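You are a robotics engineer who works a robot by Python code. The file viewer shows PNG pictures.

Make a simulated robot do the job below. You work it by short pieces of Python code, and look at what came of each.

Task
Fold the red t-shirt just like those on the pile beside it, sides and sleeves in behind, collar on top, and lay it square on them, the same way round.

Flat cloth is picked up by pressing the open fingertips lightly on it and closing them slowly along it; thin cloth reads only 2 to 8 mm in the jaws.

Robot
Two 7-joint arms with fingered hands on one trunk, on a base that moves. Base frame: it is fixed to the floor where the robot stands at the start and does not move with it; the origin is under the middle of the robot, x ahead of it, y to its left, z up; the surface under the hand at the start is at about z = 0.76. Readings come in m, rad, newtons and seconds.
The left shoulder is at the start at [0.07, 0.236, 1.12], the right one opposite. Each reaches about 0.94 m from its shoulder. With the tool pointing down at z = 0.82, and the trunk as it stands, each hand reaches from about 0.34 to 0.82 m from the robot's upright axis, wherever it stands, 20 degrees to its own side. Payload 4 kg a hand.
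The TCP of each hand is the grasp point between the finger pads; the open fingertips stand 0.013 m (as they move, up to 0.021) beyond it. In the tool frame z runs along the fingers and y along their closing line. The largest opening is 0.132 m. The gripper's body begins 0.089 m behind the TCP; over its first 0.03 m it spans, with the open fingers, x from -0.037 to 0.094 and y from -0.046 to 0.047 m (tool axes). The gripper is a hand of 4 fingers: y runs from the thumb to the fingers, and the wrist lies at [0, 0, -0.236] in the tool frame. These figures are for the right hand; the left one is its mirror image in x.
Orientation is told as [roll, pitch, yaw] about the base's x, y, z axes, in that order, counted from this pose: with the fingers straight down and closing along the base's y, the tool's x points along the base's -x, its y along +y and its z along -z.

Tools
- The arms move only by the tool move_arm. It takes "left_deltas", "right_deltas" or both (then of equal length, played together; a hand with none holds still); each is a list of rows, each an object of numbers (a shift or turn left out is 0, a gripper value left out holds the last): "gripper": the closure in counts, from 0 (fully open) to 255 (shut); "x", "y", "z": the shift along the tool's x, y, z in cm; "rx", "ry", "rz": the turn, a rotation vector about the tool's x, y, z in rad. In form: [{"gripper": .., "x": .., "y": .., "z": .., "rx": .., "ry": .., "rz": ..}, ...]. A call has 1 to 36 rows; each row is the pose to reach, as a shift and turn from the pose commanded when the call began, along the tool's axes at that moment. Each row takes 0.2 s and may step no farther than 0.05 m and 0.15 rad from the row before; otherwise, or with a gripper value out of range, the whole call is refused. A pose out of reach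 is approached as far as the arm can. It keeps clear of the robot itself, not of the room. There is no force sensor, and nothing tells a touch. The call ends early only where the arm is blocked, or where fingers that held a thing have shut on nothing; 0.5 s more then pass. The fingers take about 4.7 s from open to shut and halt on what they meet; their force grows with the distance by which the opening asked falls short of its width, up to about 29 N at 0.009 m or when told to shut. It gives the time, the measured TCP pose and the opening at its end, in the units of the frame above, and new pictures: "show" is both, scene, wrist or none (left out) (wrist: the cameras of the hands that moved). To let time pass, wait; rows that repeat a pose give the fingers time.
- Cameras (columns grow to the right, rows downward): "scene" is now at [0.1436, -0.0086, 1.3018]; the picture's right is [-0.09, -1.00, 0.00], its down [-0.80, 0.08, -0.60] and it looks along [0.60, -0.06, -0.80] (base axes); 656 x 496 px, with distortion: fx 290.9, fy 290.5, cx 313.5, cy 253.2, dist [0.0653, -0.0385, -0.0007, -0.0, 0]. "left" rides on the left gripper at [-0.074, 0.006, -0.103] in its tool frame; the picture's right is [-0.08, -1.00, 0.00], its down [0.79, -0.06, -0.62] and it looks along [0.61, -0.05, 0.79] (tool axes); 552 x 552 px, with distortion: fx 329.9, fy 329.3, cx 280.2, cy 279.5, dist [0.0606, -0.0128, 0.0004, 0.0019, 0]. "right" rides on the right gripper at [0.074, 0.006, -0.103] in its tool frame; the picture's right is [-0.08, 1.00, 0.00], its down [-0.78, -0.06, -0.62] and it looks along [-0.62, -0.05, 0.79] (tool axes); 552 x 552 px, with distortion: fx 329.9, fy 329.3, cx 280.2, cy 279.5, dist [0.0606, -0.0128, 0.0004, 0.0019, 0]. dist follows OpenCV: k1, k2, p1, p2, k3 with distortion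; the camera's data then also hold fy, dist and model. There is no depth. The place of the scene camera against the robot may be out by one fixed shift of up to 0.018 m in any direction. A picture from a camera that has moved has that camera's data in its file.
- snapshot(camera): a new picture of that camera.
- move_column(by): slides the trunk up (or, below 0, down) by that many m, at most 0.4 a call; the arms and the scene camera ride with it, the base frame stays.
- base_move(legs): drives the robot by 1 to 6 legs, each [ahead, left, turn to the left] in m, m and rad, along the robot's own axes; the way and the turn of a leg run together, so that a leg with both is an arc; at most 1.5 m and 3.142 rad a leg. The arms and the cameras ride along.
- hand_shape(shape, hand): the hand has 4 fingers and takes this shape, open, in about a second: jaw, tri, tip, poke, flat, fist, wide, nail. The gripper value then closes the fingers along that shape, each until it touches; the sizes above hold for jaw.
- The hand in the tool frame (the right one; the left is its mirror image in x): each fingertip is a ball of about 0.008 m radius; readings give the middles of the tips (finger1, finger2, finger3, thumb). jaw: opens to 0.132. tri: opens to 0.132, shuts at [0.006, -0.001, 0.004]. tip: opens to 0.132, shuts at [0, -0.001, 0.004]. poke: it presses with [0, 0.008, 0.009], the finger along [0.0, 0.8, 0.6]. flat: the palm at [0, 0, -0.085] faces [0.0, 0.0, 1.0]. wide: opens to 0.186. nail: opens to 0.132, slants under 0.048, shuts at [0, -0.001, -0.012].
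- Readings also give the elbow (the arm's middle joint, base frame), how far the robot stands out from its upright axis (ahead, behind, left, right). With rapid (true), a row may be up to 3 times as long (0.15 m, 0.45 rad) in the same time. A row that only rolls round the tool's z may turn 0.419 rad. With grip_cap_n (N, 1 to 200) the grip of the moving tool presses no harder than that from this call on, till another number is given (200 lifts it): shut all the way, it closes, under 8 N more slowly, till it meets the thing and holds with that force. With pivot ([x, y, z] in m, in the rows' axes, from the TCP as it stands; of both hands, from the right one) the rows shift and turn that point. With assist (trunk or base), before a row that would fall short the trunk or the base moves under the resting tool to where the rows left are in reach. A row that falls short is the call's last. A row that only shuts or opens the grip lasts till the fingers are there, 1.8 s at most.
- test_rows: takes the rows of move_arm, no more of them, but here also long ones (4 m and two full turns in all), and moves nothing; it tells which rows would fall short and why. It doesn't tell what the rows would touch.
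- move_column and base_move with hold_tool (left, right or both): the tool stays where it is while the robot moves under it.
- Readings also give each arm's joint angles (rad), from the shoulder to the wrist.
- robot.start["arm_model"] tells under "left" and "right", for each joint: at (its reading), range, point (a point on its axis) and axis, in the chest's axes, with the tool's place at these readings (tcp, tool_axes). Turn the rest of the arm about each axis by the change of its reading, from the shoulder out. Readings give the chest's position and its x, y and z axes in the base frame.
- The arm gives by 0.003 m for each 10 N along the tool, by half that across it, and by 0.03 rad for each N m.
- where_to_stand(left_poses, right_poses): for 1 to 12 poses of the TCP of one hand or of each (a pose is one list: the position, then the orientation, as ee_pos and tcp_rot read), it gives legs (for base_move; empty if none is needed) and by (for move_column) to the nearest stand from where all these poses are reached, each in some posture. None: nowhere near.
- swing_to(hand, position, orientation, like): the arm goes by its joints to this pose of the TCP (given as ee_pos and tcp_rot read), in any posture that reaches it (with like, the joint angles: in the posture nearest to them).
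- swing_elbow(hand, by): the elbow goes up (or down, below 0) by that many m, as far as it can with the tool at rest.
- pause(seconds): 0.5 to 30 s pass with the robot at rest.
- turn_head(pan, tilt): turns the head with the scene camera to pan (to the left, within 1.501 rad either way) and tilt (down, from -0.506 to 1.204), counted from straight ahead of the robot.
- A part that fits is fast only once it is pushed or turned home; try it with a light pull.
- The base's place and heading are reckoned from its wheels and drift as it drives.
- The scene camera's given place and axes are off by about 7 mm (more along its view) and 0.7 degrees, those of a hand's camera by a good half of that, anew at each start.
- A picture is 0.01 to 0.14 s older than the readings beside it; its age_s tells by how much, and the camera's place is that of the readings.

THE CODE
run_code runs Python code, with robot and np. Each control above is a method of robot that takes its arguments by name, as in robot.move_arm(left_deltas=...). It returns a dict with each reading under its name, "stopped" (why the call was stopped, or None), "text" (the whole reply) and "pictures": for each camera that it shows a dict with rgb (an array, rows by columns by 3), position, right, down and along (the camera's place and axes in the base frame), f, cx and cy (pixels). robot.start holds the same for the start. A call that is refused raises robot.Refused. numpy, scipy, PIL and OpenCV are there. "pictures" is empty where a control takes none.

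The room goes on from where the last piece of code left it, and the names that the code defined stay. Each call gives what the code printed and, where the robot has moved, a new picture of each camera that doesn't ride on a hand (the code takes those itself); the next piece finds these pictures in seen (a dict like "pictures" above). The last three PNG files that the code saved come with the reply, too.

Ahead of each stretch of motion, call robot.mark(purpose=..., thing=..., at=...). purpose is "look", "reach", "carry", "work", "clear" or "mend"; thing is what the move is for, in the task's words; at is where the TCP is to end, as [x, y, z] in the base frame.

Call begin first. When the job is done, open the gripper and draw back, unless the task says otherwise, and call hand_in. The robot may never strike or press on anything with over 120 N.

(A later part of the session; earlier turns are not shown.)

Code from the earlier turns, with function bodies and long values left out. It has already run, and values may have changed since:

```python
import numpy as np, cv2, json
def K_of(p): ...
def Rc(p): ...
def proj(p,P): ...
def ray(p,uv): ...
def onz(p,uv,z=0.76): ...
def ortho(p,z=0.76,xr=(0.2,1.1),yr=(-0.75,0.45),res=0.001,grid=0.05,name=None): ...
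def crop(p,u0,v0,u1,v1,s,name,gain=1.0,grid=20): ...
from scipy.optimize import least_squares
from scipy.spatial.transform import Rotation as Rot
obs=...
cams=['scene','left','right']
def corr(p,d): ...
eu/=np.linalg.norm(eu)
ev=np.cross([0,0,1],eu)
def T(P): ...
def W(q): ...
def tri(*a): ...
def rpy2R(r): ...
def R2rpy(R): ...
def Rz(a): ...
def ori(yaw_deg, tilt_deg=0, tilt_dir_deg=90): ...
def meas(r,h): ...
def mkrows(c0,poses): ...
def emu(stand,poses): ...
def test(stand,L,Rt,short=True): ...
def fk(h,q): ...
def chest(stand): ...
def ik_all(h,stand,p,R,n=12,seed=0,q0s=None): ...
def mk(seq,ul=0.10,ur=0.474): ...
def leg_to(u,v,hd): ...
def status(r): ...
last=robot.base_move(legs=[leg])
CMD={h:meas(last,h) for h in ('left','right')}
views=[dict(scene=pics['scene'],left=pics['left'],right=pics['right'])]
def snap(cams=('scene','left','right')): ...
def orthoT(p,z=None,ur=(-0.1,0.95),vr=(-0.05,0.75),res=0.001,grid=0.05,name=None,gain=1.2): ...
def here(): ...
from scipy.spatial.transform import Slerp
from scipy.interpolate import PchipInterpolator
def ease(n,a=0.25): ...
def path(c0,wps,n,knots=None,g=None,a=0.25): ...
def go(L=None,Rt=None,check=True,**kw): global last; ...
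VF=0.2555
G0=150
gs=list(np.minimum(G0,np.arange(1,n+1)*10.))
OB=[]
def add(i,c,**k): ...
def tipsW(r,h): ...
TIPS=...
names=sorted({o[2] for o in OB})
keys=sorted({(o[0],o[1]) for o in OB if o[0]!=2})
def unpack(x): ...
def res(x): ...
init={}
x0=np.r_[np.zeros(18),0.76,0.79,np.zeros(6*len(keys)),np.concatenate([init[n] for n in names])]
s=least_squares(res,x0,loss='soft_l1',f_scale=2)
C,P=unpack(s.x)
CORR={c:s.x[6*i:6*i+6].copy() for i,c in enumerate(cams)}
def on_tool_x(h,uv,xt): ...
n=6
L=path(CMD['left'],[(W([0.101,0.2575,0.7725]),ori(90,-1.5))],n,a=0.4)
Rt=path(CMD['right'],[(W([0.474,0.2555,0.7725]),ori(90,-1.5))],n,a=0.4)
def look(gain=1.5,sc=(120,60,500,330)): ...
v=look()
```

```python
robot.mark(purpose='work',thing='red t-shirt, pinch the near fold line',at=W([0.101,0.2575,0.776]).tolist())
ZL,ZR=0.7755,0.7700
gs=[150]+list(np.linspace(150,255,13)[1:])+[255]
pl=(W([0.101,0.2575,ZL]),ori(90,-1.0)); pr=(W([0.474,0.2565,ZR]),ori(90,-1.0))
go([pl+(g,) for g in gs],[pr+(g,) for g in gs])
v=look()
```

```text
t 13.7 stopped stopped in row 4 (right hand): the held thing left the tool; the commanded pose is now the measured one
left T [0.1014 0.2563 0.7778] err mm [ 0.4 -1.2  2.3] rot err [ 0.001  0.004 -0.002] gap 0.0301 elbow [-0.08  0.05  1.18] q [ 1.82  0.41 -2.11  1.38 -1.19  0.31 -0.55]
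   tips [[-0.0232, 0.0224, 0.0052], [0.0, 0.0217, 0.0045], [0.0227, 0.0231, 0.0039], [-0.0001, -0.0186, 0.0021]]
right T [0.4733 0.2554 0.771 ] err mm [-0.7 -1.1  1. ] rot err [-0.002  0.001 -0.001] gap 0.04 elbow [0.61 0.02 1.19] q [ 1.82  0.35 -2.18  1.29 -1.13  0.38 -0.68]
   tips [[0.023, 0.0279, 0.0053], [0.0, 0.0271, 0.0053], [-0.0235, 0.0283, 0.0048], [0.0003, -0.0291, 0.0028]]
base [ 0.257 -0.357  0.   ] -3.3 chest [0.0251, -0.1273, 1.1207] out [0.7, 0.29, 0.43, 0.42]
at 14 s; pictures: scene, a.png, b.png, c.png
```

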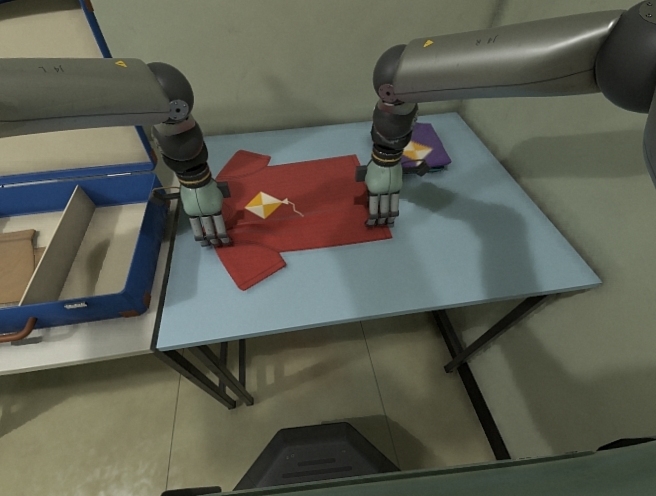

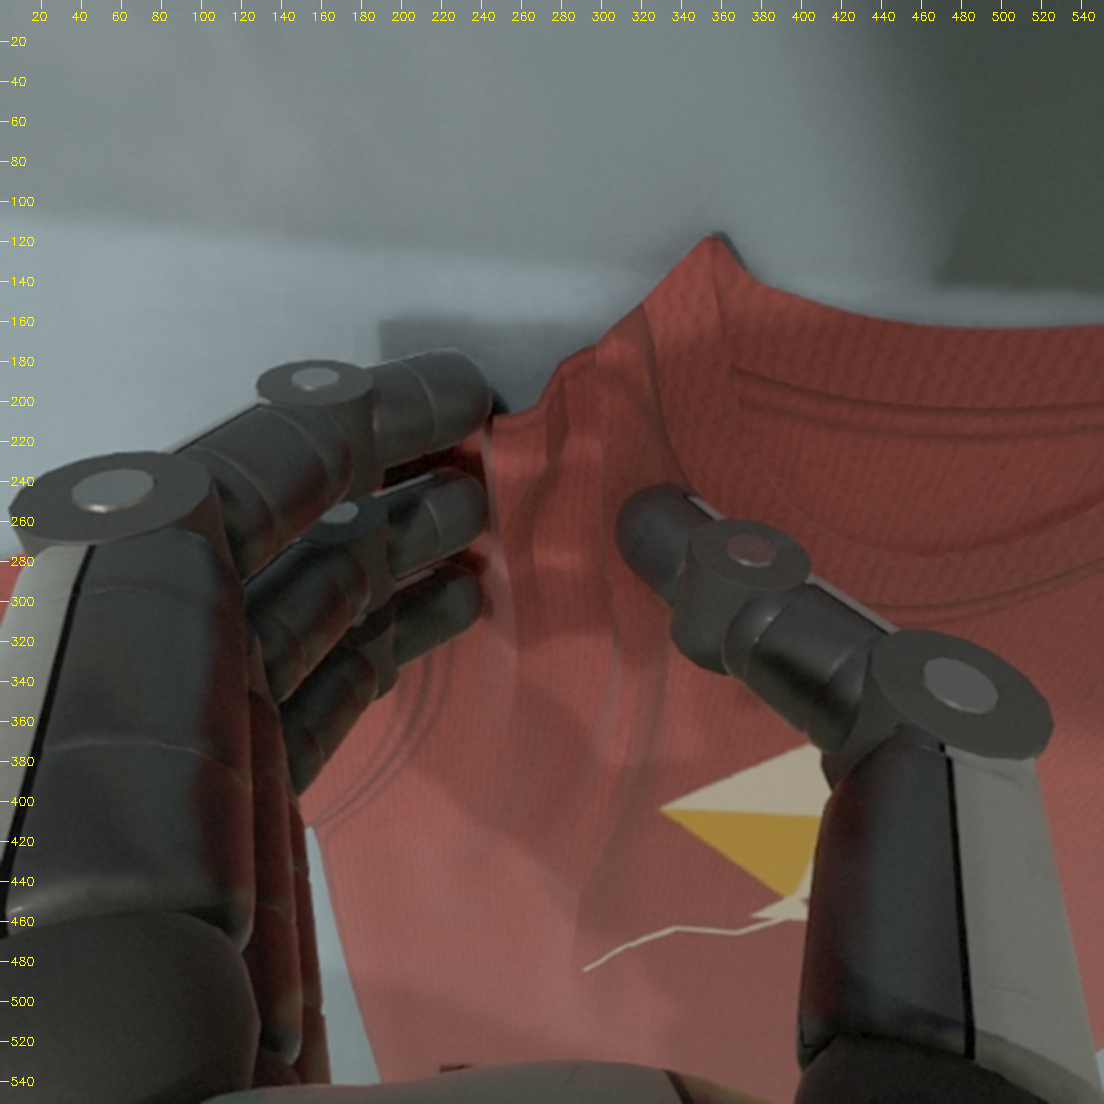

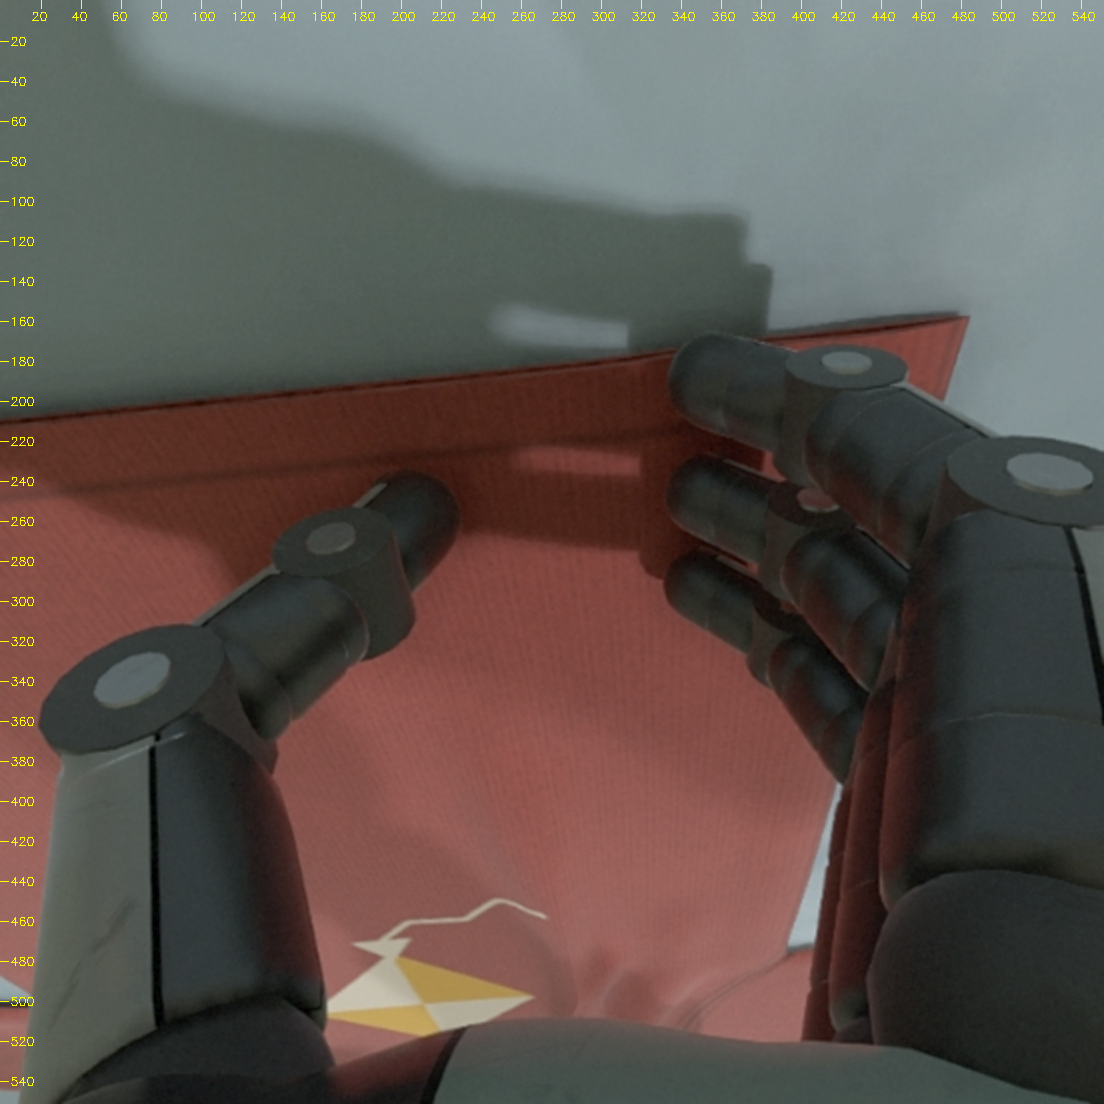

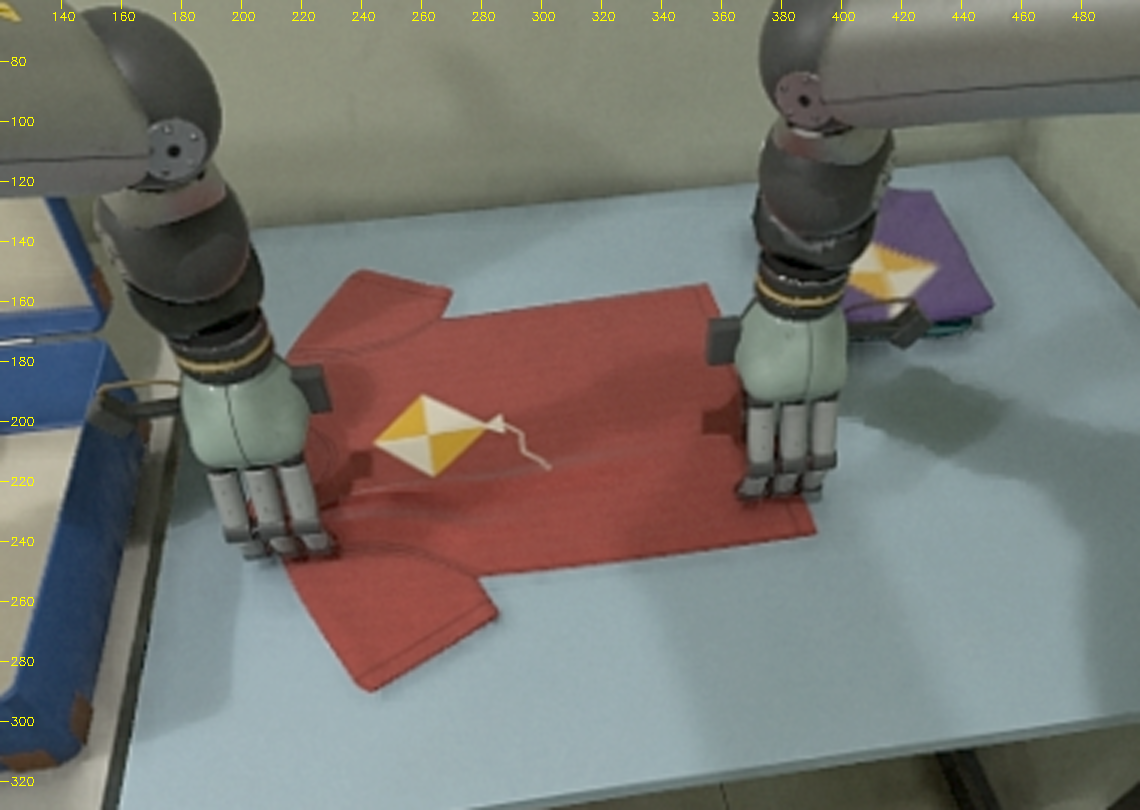

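```python
robot.mark(purpose='mend',thing='red t-shirt, pinch at the hem',at=W([0.474,0.2565,0.768]).tolist())
ZR=0.7660
Rt=[(W([0.473,0.2565,z]),ori(90,-1.0),g) for z,g in [(0.771,163),(0.771,150),(0.7685,150),(ZR,150)]]
go(None,Rt)
v=snap(('right',)); crop(v['right'],0,0,552,552,2,'b.png',1.5)
```

```text
t 15.5 stopped None
left T [0.1013 0.256  0.7791] err mm [-0.2 -0.3  1.3] rot err [ 0.001 -0.002 -0.   ] gap 0.0282 elbow [-0.08  0.05  1.19] q [ 1.82  0.41 -2.11  1.39 -1.19  0.31 -0.55]
   tips [[-0.0232, 0.0224, 0.0052], [0.0001, 0.022, 0.0049], [0.0229, 0.0227, 0.0054], [-0.0001, -0.0211, 0.0023]]
right T [0.4733 0.2568 0.7694] err mm [0.3 0.3 3.4] rot err [-0.002  0.001 -0.001] gap 0.0538 elbow [0.6  0.02 1.18] q [ 1.81  0.35 -2.18  1.28 -1.13  0.38 -0.68]
   tips [[0.0236, 0.0349, 0.0053], [-0.0004, 0.035, 0.0049], [-0.0226, 0.0342, 0.0046], [-0.0001, -0.0365, 0.0034]]
base [ 0.257 -0.357  0.   ] -3.3 chest [0.0245, -0.1271, 1.1207] out [0.7, 0.29, 0.43, 0.42]
at 15 s; pictures: scene, b.png
```

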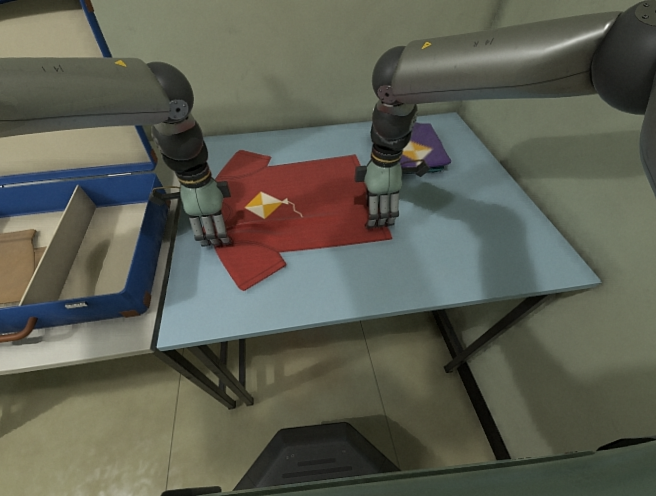

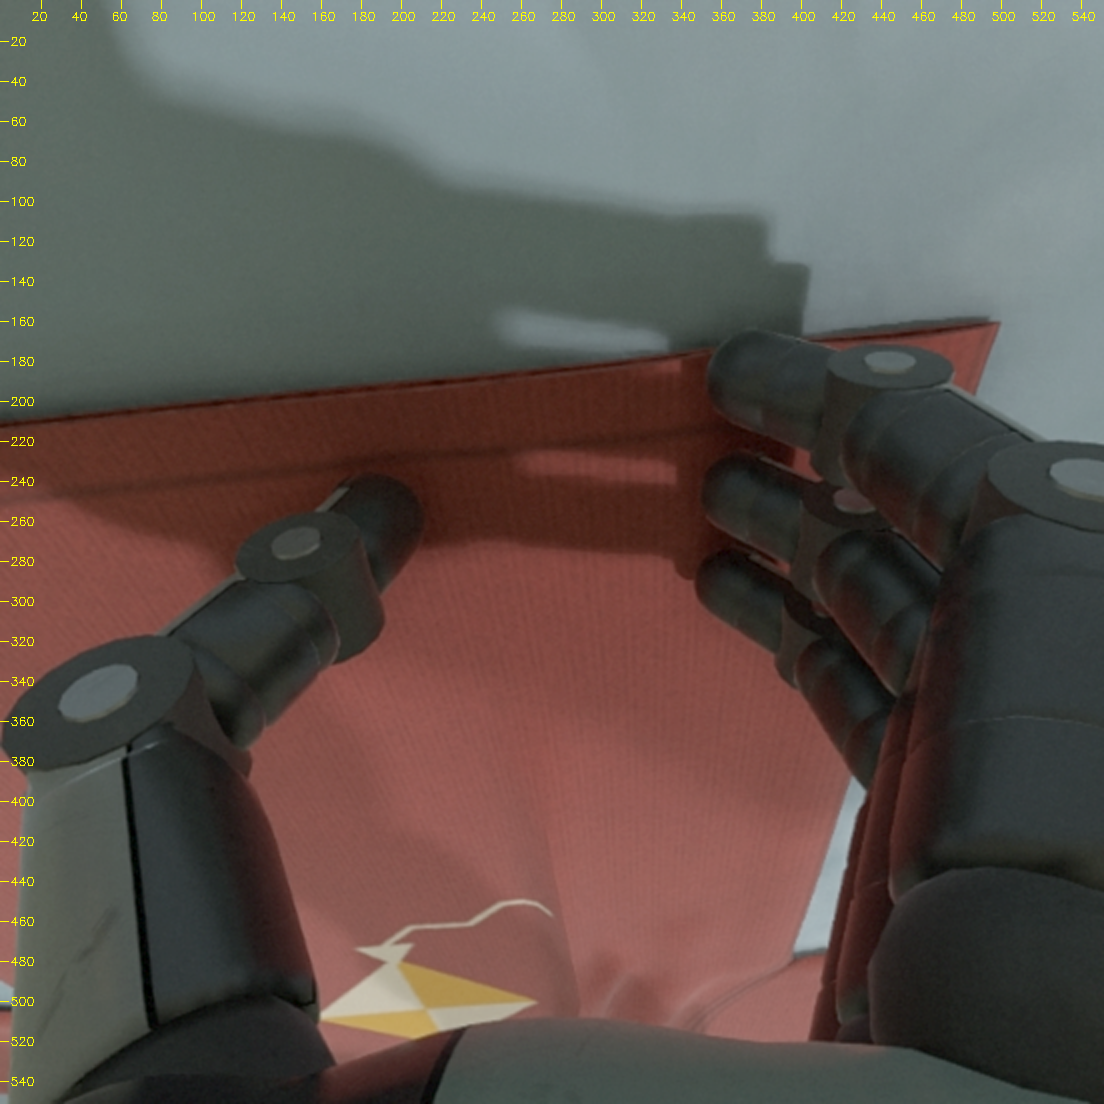

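```python
print('hem corner',T(onz(corr(v['right'],CORR['right']),(499.5,160.5),0.7595)))
robot.mark(purpose='work',thing='red t-shirt, pinch the near fold line',at=W([0.474,0.2565,0.769]).tolist())
gr=list(np.linspace(150,255,13)[1:])+[255,255]
gl=[None]*6+list(np.linspace(201,255,7)[1:])+[255,255]
pl=(W([0.101,0.2565,0.7750]),ori(90,-1.0)); pr=(W([0.473,0.2565,0.7655]),ori(90,-1.0))
go([pl+(g,) for g in gl],[pr+(g,) for g in gr])
v=look()
```

```text
hem corner [[0.5    0.1786 0.7595]]
t 19.9 stopped None
left T [0.1017 0.2568 0.778 ] err mm [0.7 0.3 3. ] rot err [-0.     0.001 -0.004] gap 0.0058 elbow [-0.07  0.05  1.19] q [ 1.82  0.41 -2.11  1.38 -1.18  0.31 -0.56]
   tips [[-0.0223, -0.0001, 0.0009], [-0.0002, 0.0138, 0.0043], [0.0237, 0.0056, 0.0023], [0.0011, -0.0022, -0.0014]]
right T [0.4725 0.2574 0.7681] err mm [-0.5  0.9  2.6] rot err [-0.     0.001 -0.001] gap 0.0048 elbow [0.6  0.02 1.18] q [ 1.81  0.35 -2.18  1.28 -1.13  0.38 -0.68]
   tips [[0.0233, -0.0026, -0.0007], [0.0001, 0.0145, 0.0044], [-0.0229, 0.0024, 0.0025], [0.0001, -0.0036, -0.0003]]
base [ 0.257 -0.357  0.   ] -3.3 chest [0.0247, -0.1271, 1.1206] out [0.69, 0.29, 0.43, 0.42]
at 20 s; pictures: scene, a.png, b.png, c.png
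```

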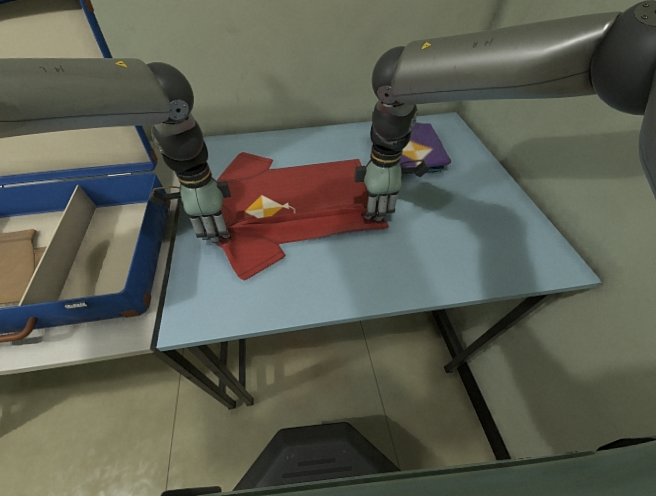

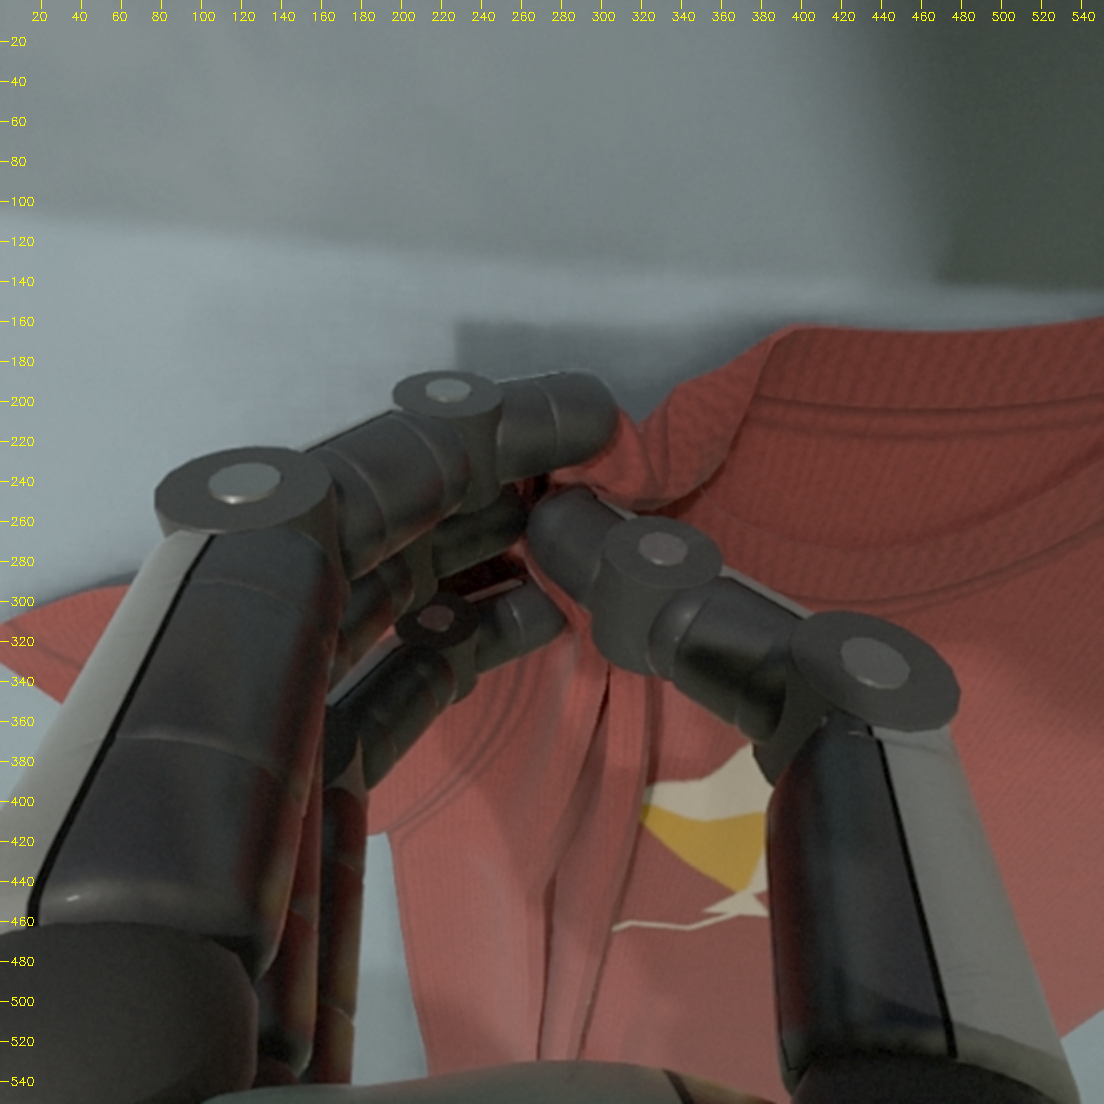

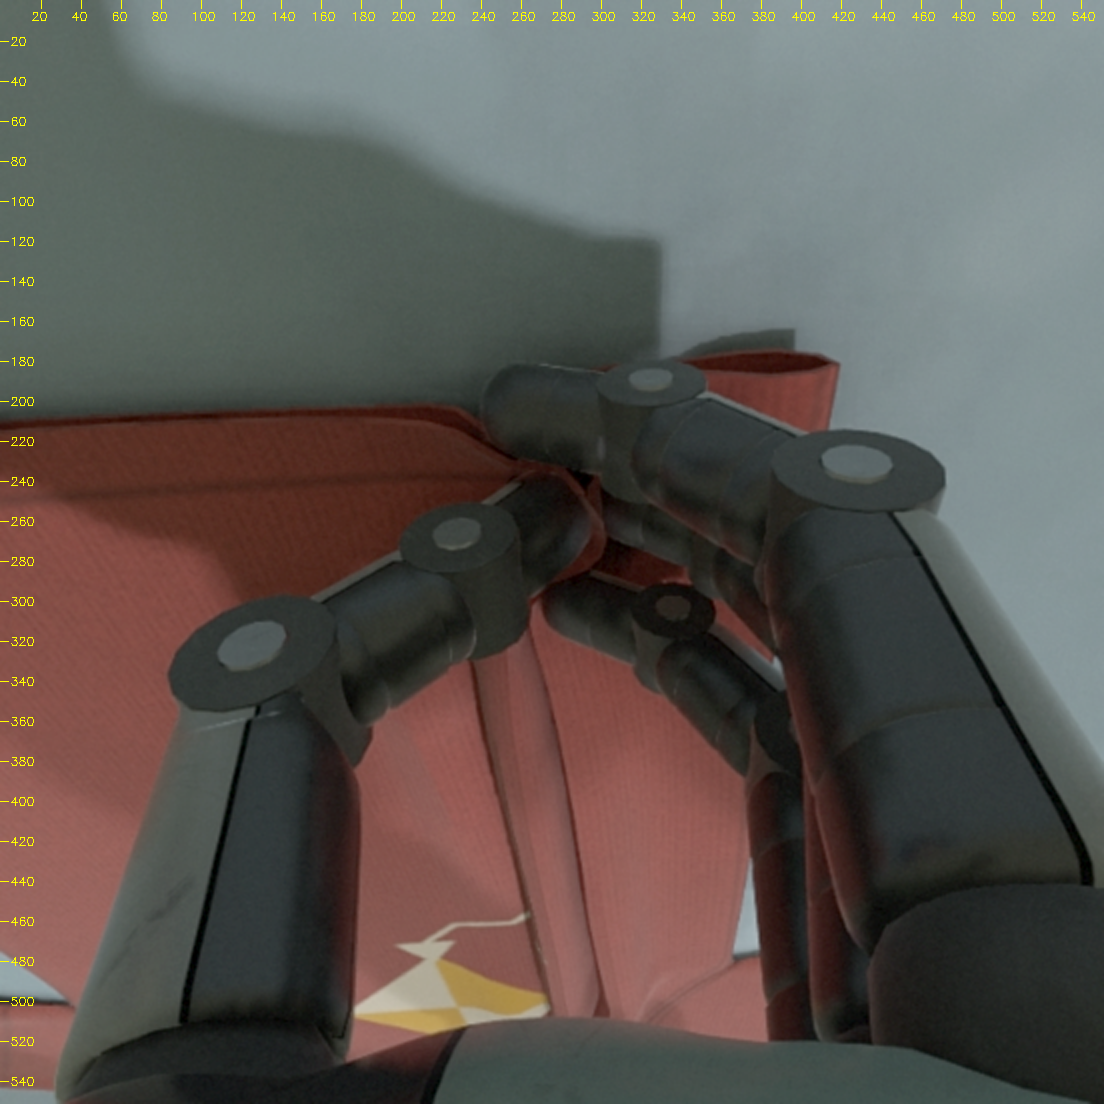

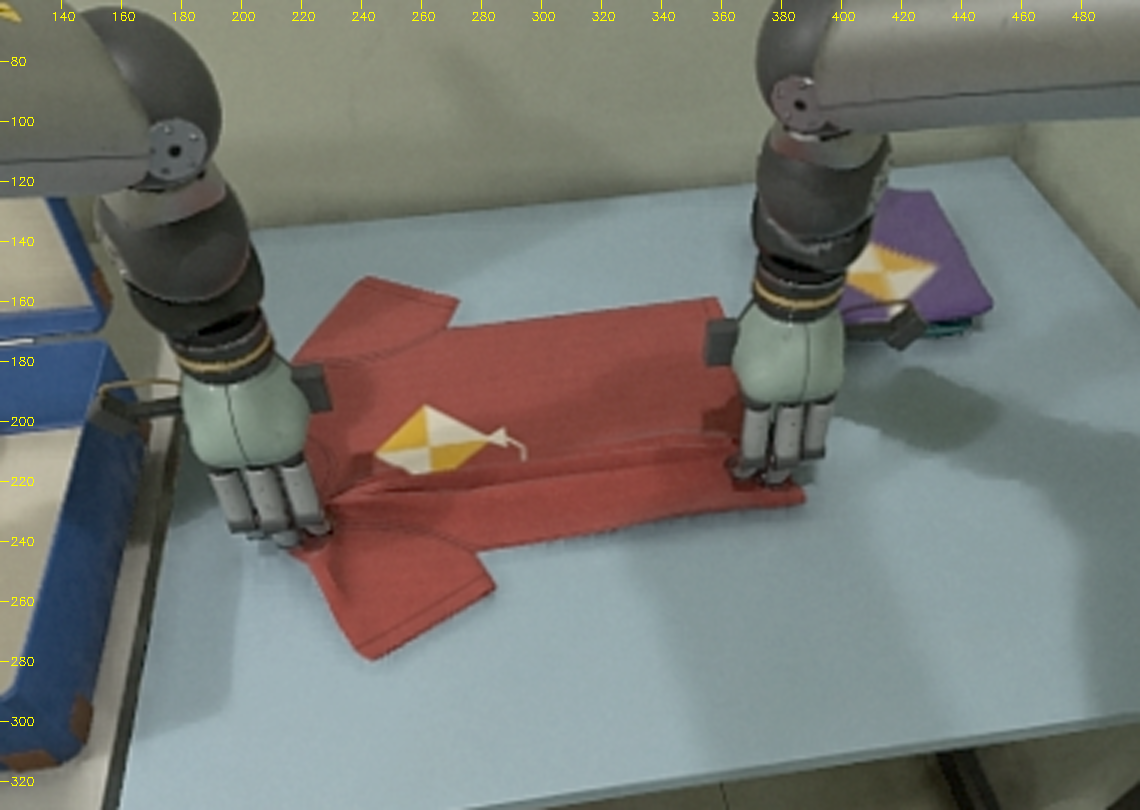

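```python
robot.mark(purpose='work',thing='red t-shirt, fold the near side and sleeve in behind',at=W([0.108,0.33,0.955]).tolist())
n=7
L=path(CMD['left'],[(W([0.101,0.260,0.795]),ori(90,0)),(W([0.103,0.278,0.84]),ori(90,3))],n,a=0.35)
Rt=path(CMD['right'],[(W([0.474,0.260,0.787]),ori(90,0)),(W([0.478,0.278,0.832]),ori(90,3))],n,a=0.35)
go(L,Rt)
v=look()
```

```text
t 22.1 stopped None
left T [0.1031 0.2781 0.84  ] err mm [0.1 0.1 0. ] rot err [-0.005  0.001 -0.001] gap 0.0003 elbow [-0.08  0.04  1.22] q [ 1.91  0.42 -2.07  1.39 -1.24  0.32 -0.56]
   tips [[-0.0229, -0.0045, -0.0013], [0.0001, 0.0151, 0.0067], [0.0229, 0.0007, 0.0015], [0.0002, 0.0006, -0.002]]
right T [0.4782 0.2781 0.8326] err mm [0.2 0.1 0.6] rot err [-0.001  0.003  0.004] gap 0.0 elbow [0.61 0.01 1.22] q [ 1.92  0.37 -2.15  1.3  -1.18  0.39 -0.71]
   tips [[0.0233, -0.0073, -0.0018], [-0.0004, 0.0155, 0.0075], [-0.0224, -0.0032, -0.0001], [-0.0003, 0.0039, -0.0033]]
base [ 0.257 -0.357  0.   ] -3.3 chest [0.0255, -0.1267, 1.1205] out [0.7, 0.29, 0.44, 0.42]
at 22 s; pictures: scene, a.png, b.png, c.png
```

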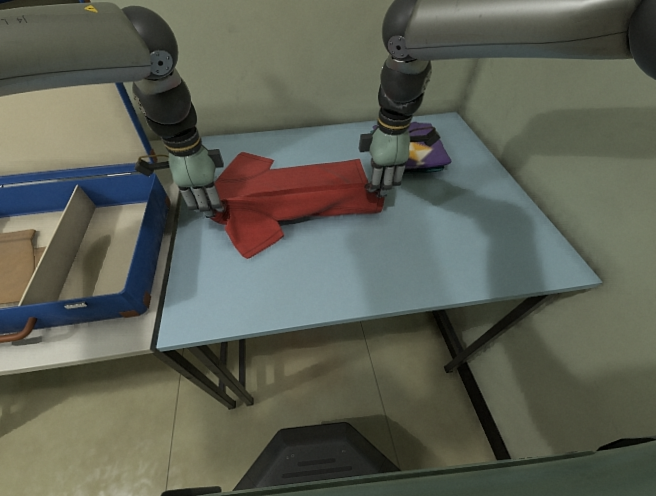

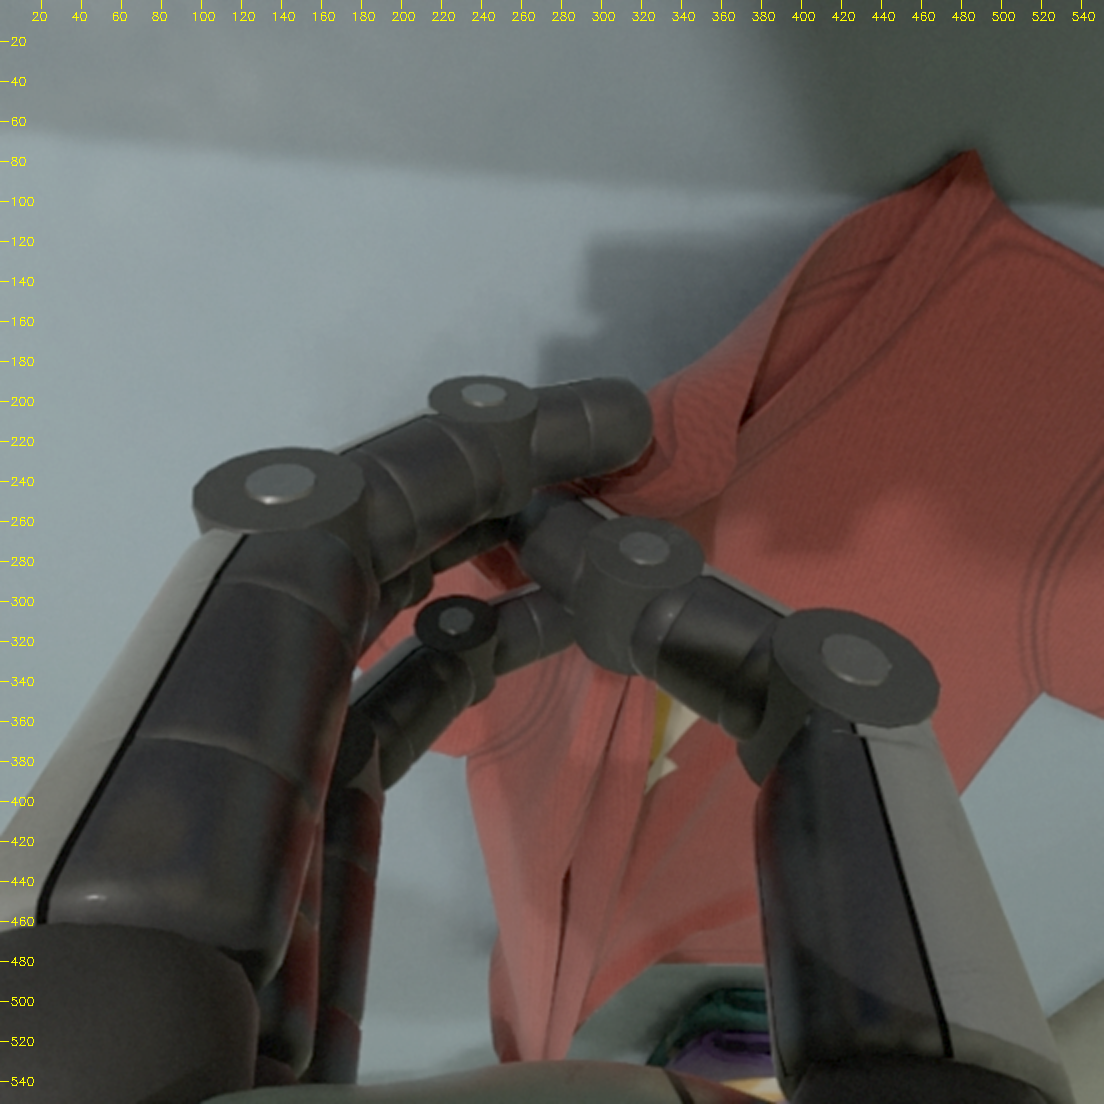

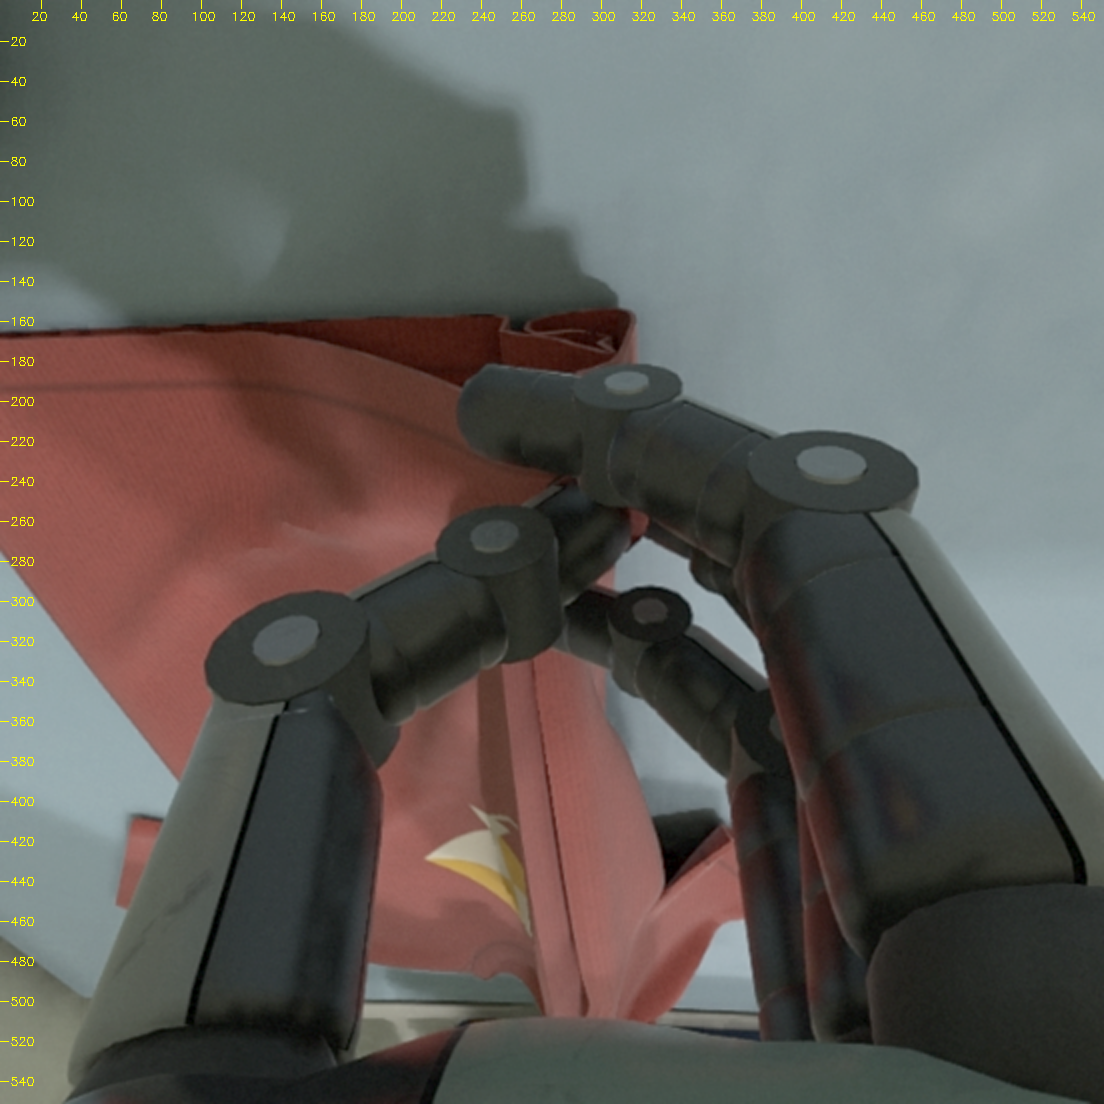

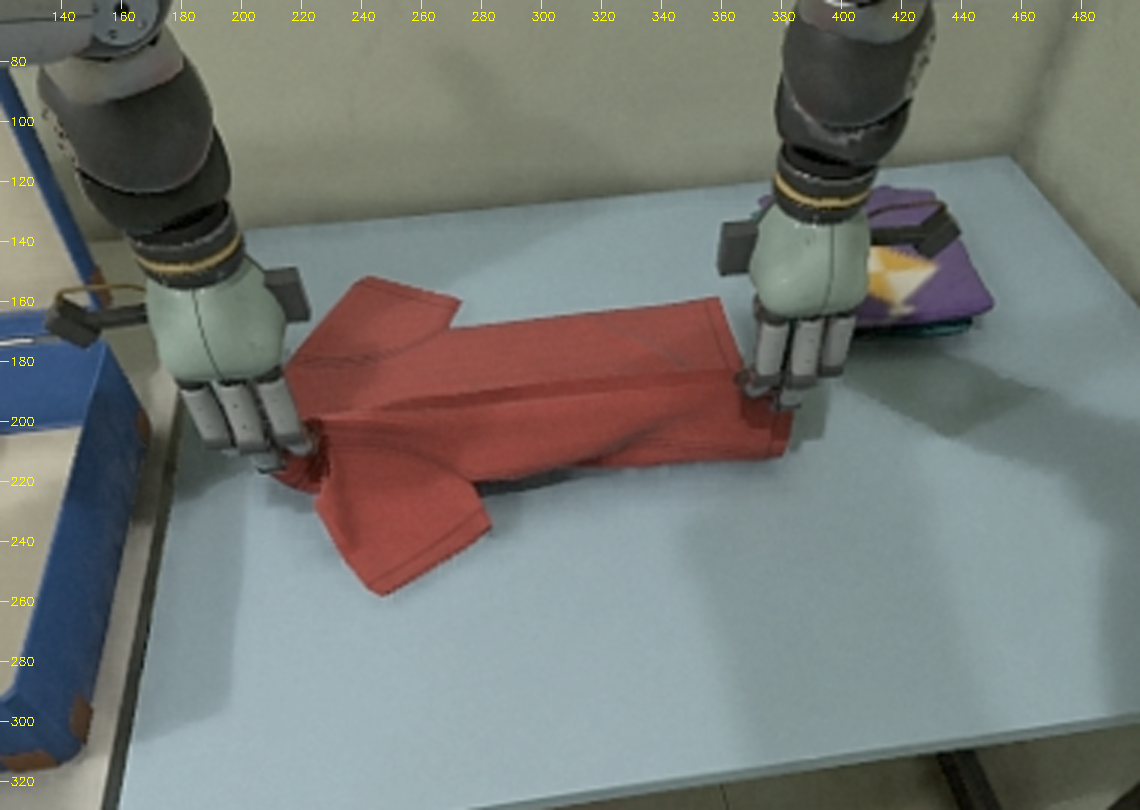

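```python
crop(v['right'],200,130,360,260,7,'a.png',2.0)
Rv=corr(v['right'],CORR['right'])
def onu(c,uv,u0):
    d=ray(c,uv); o=T(c['position']); dt=np.c_[d@eu,d@ev,d[:,2]]; return o+dt*((u0-o[0])/dt[:,0])[:,None]
print(T(onz(Rv,[(0,167),(75,163),(250,158),(251,165),(305,175),(263,163),(317,157)],0.758)))
print(onu(Rv,[(0,168),(75,166),(150,173),(230,193)],0.502))
crop(v['scene'],195,135,400,270,6,'b.png',1.6)
crop(v['left'],200,330,480,552,4,'c.png',1.6)
```

```text
[[0.4964 0.4388 0.758 ]
 [0.4965 0.3959 0.758 ]
 [0.4935 0.2984 0.758 ]
 [0.4897 0.2984 0.758 ]
 [0.4821 0.2689 0.758 ]
 [0.4904 0.2917 0.758 ]
 [0.4915 0.2622 0.758 ]]
[[0.502  0.421  0.7775]
 [0.502  0.3811 0.7803]
 [0.502  0.3383 0.7954]
 [0.502  0.2978 0.8218]]
at 22 s; pictures: a.png, b.png, c.png
```

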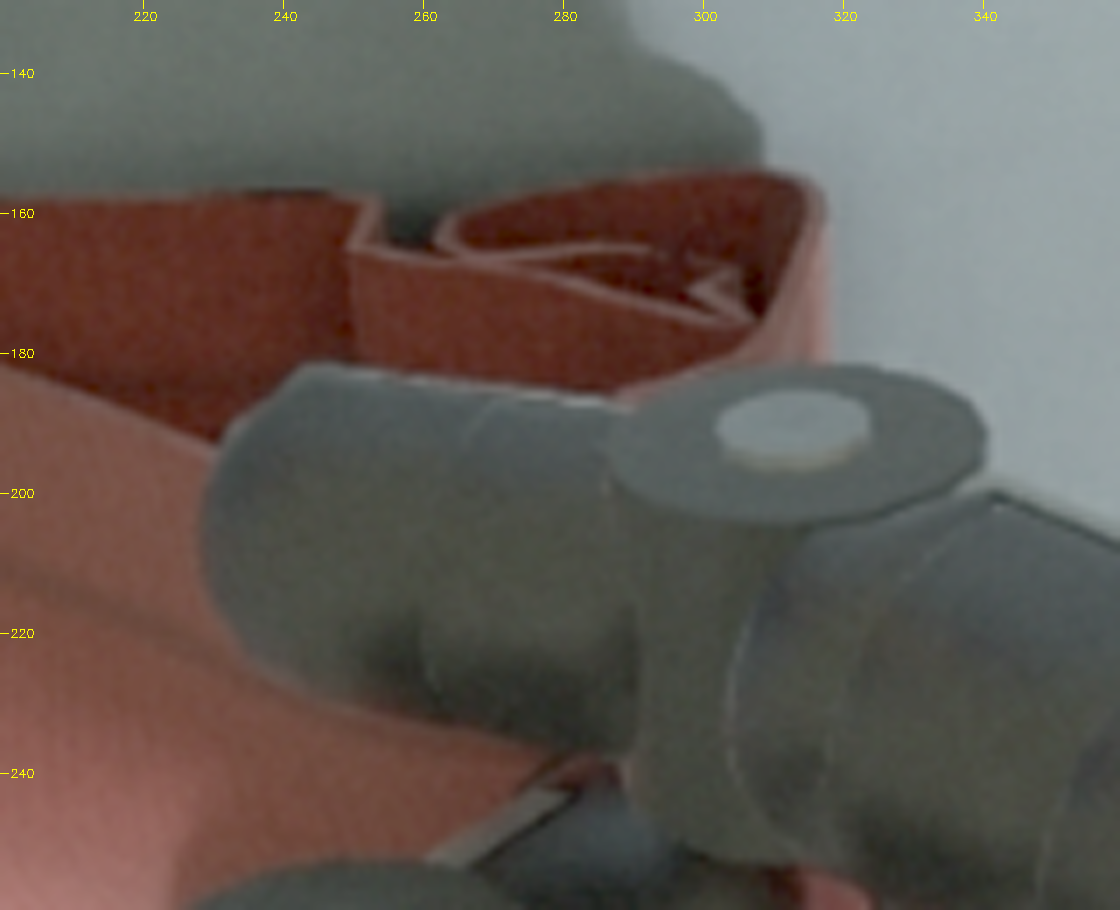

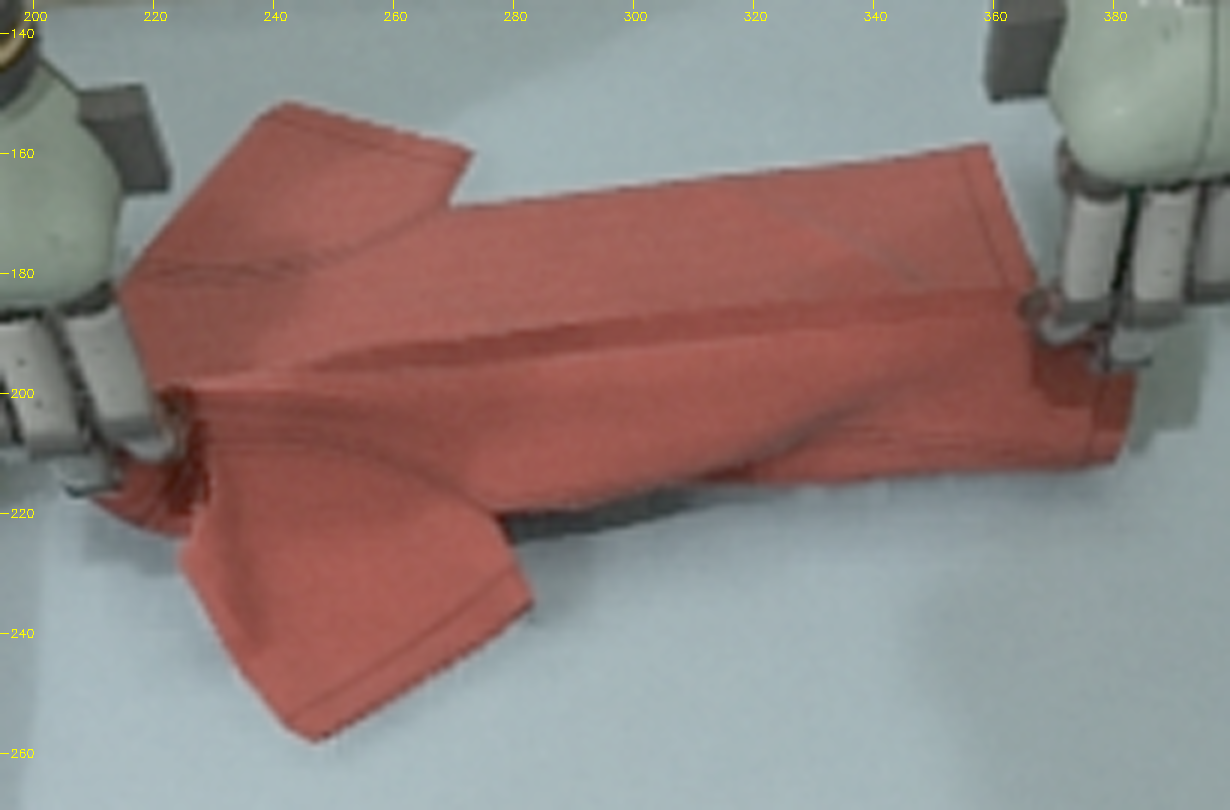

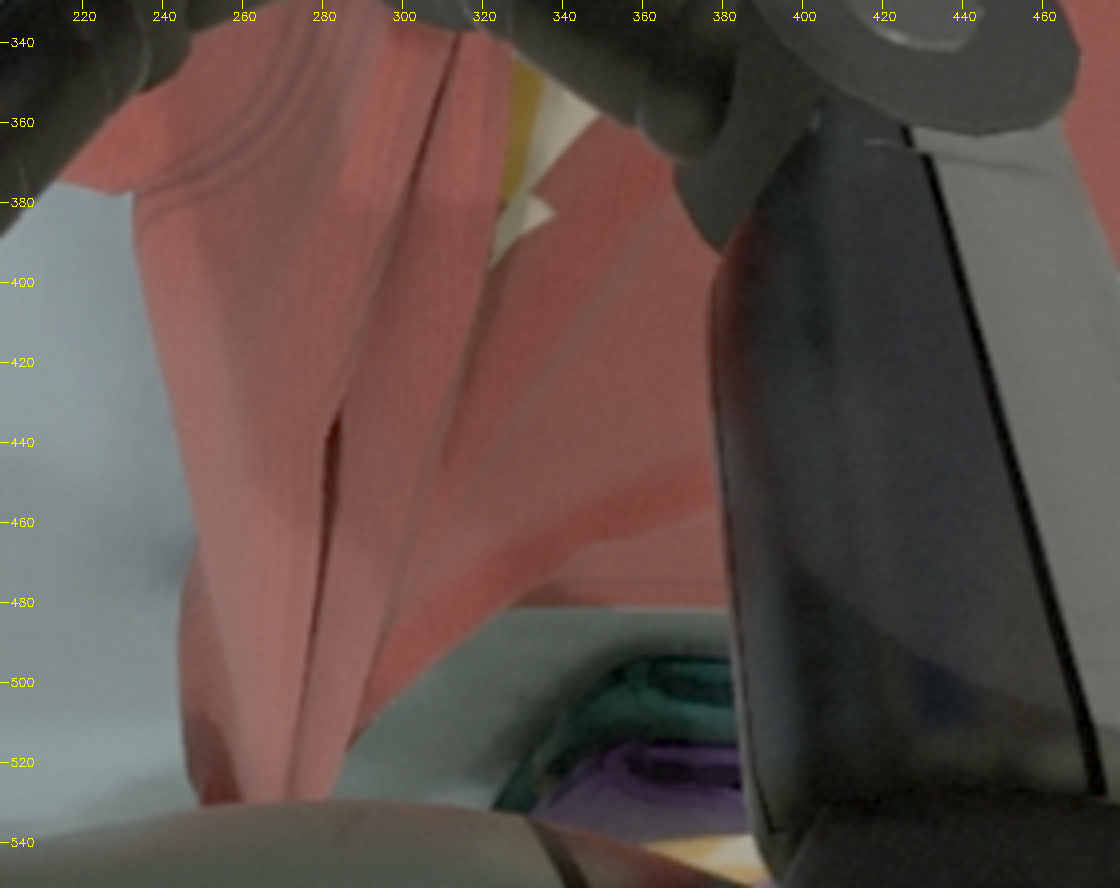

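```python
DZR=-0.009   # the right arm's z reading at contact, relative to the left's
def keepdist(L,Rt,D,wl=1.0):
    L2=[];R2=[]
    for (pl,Rl,gl),(pr,Rr_,gr) in zip(L,Rt):
        a=T(pl);b=T(pr); du=np.sqrt(D**2-(a[1]-b[1])**2-(a[2]+DZR-b[2])**2); e=(b[0]-a[0])-du
        a[0]+=e*wl; b[0]-=e*(1-wl); L2.append((W(a),Rl,gl)); R2.append((W(b),Rr_,gr))
    return L2,R2
n=14
L=path(CMD['left'],[(W([0.115,0.345,0.905]),ori(82,12)),(W([0.15,0.42,0.957]),ori(75,20))],n,a=0.3)
Rt=path(CMD['right'],[(W([0.478,0.284,0.838]),ori(80,8))],n,a=0.3)
L,Rt=keepdist(L,Rt,0.3745)
print(T(L[-1][0]))
robot.mark(purpose='work',thing='red t-shirt, fold the near side and sleeve in behind',at=L[-1][0].tolist())
go(L,Rt)
v=look()
```

```text
[0.1469 0.42   0.957 ]
t 25.8 stopped None
left T [0.1477 0.4204 0.9572] err mm [0.9 0.4 0.2] rot err [ 0.     0.005 -0.002] gap 0.0 elbow [0.02 0.05 1.25] q [ 2.    0.12 -2.17  0.86 -1.16  0.42 -0.98]
   tips [[-0.0232, -0.0064, -0.0016], [-0.0001, 0.0155, 0.0071], [0.0228, 0.0004, 0.0018], [0.0, 0.001, -0.0012]]
right T [0.4785 0.2842 0.8377] err mm [ 0.5  0.2 -0.3] rot err [-0.003  0.004 -0.001] gap 0.0 elbow [0.63 0.   1.22] q [ 1.92  0.43 -2.1   1.38 -1.17  0.27 -0.49]
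   tips [[0.0237, -0.008, -0.0024], [-0.0004, 0.0155, 0.0075], [-0.0234, -0.0048, 0.0002], [-0.0003, 0.0039, -0.0033]]
base [ 0.257 -0.357  0.   ] -3.3 chest [0.0259, -0.1275, 1.1206] out [0.81, 0.29, 0.34, 0.44]
at 26 s; pictures: scene, a.png, b.png, c.png
```

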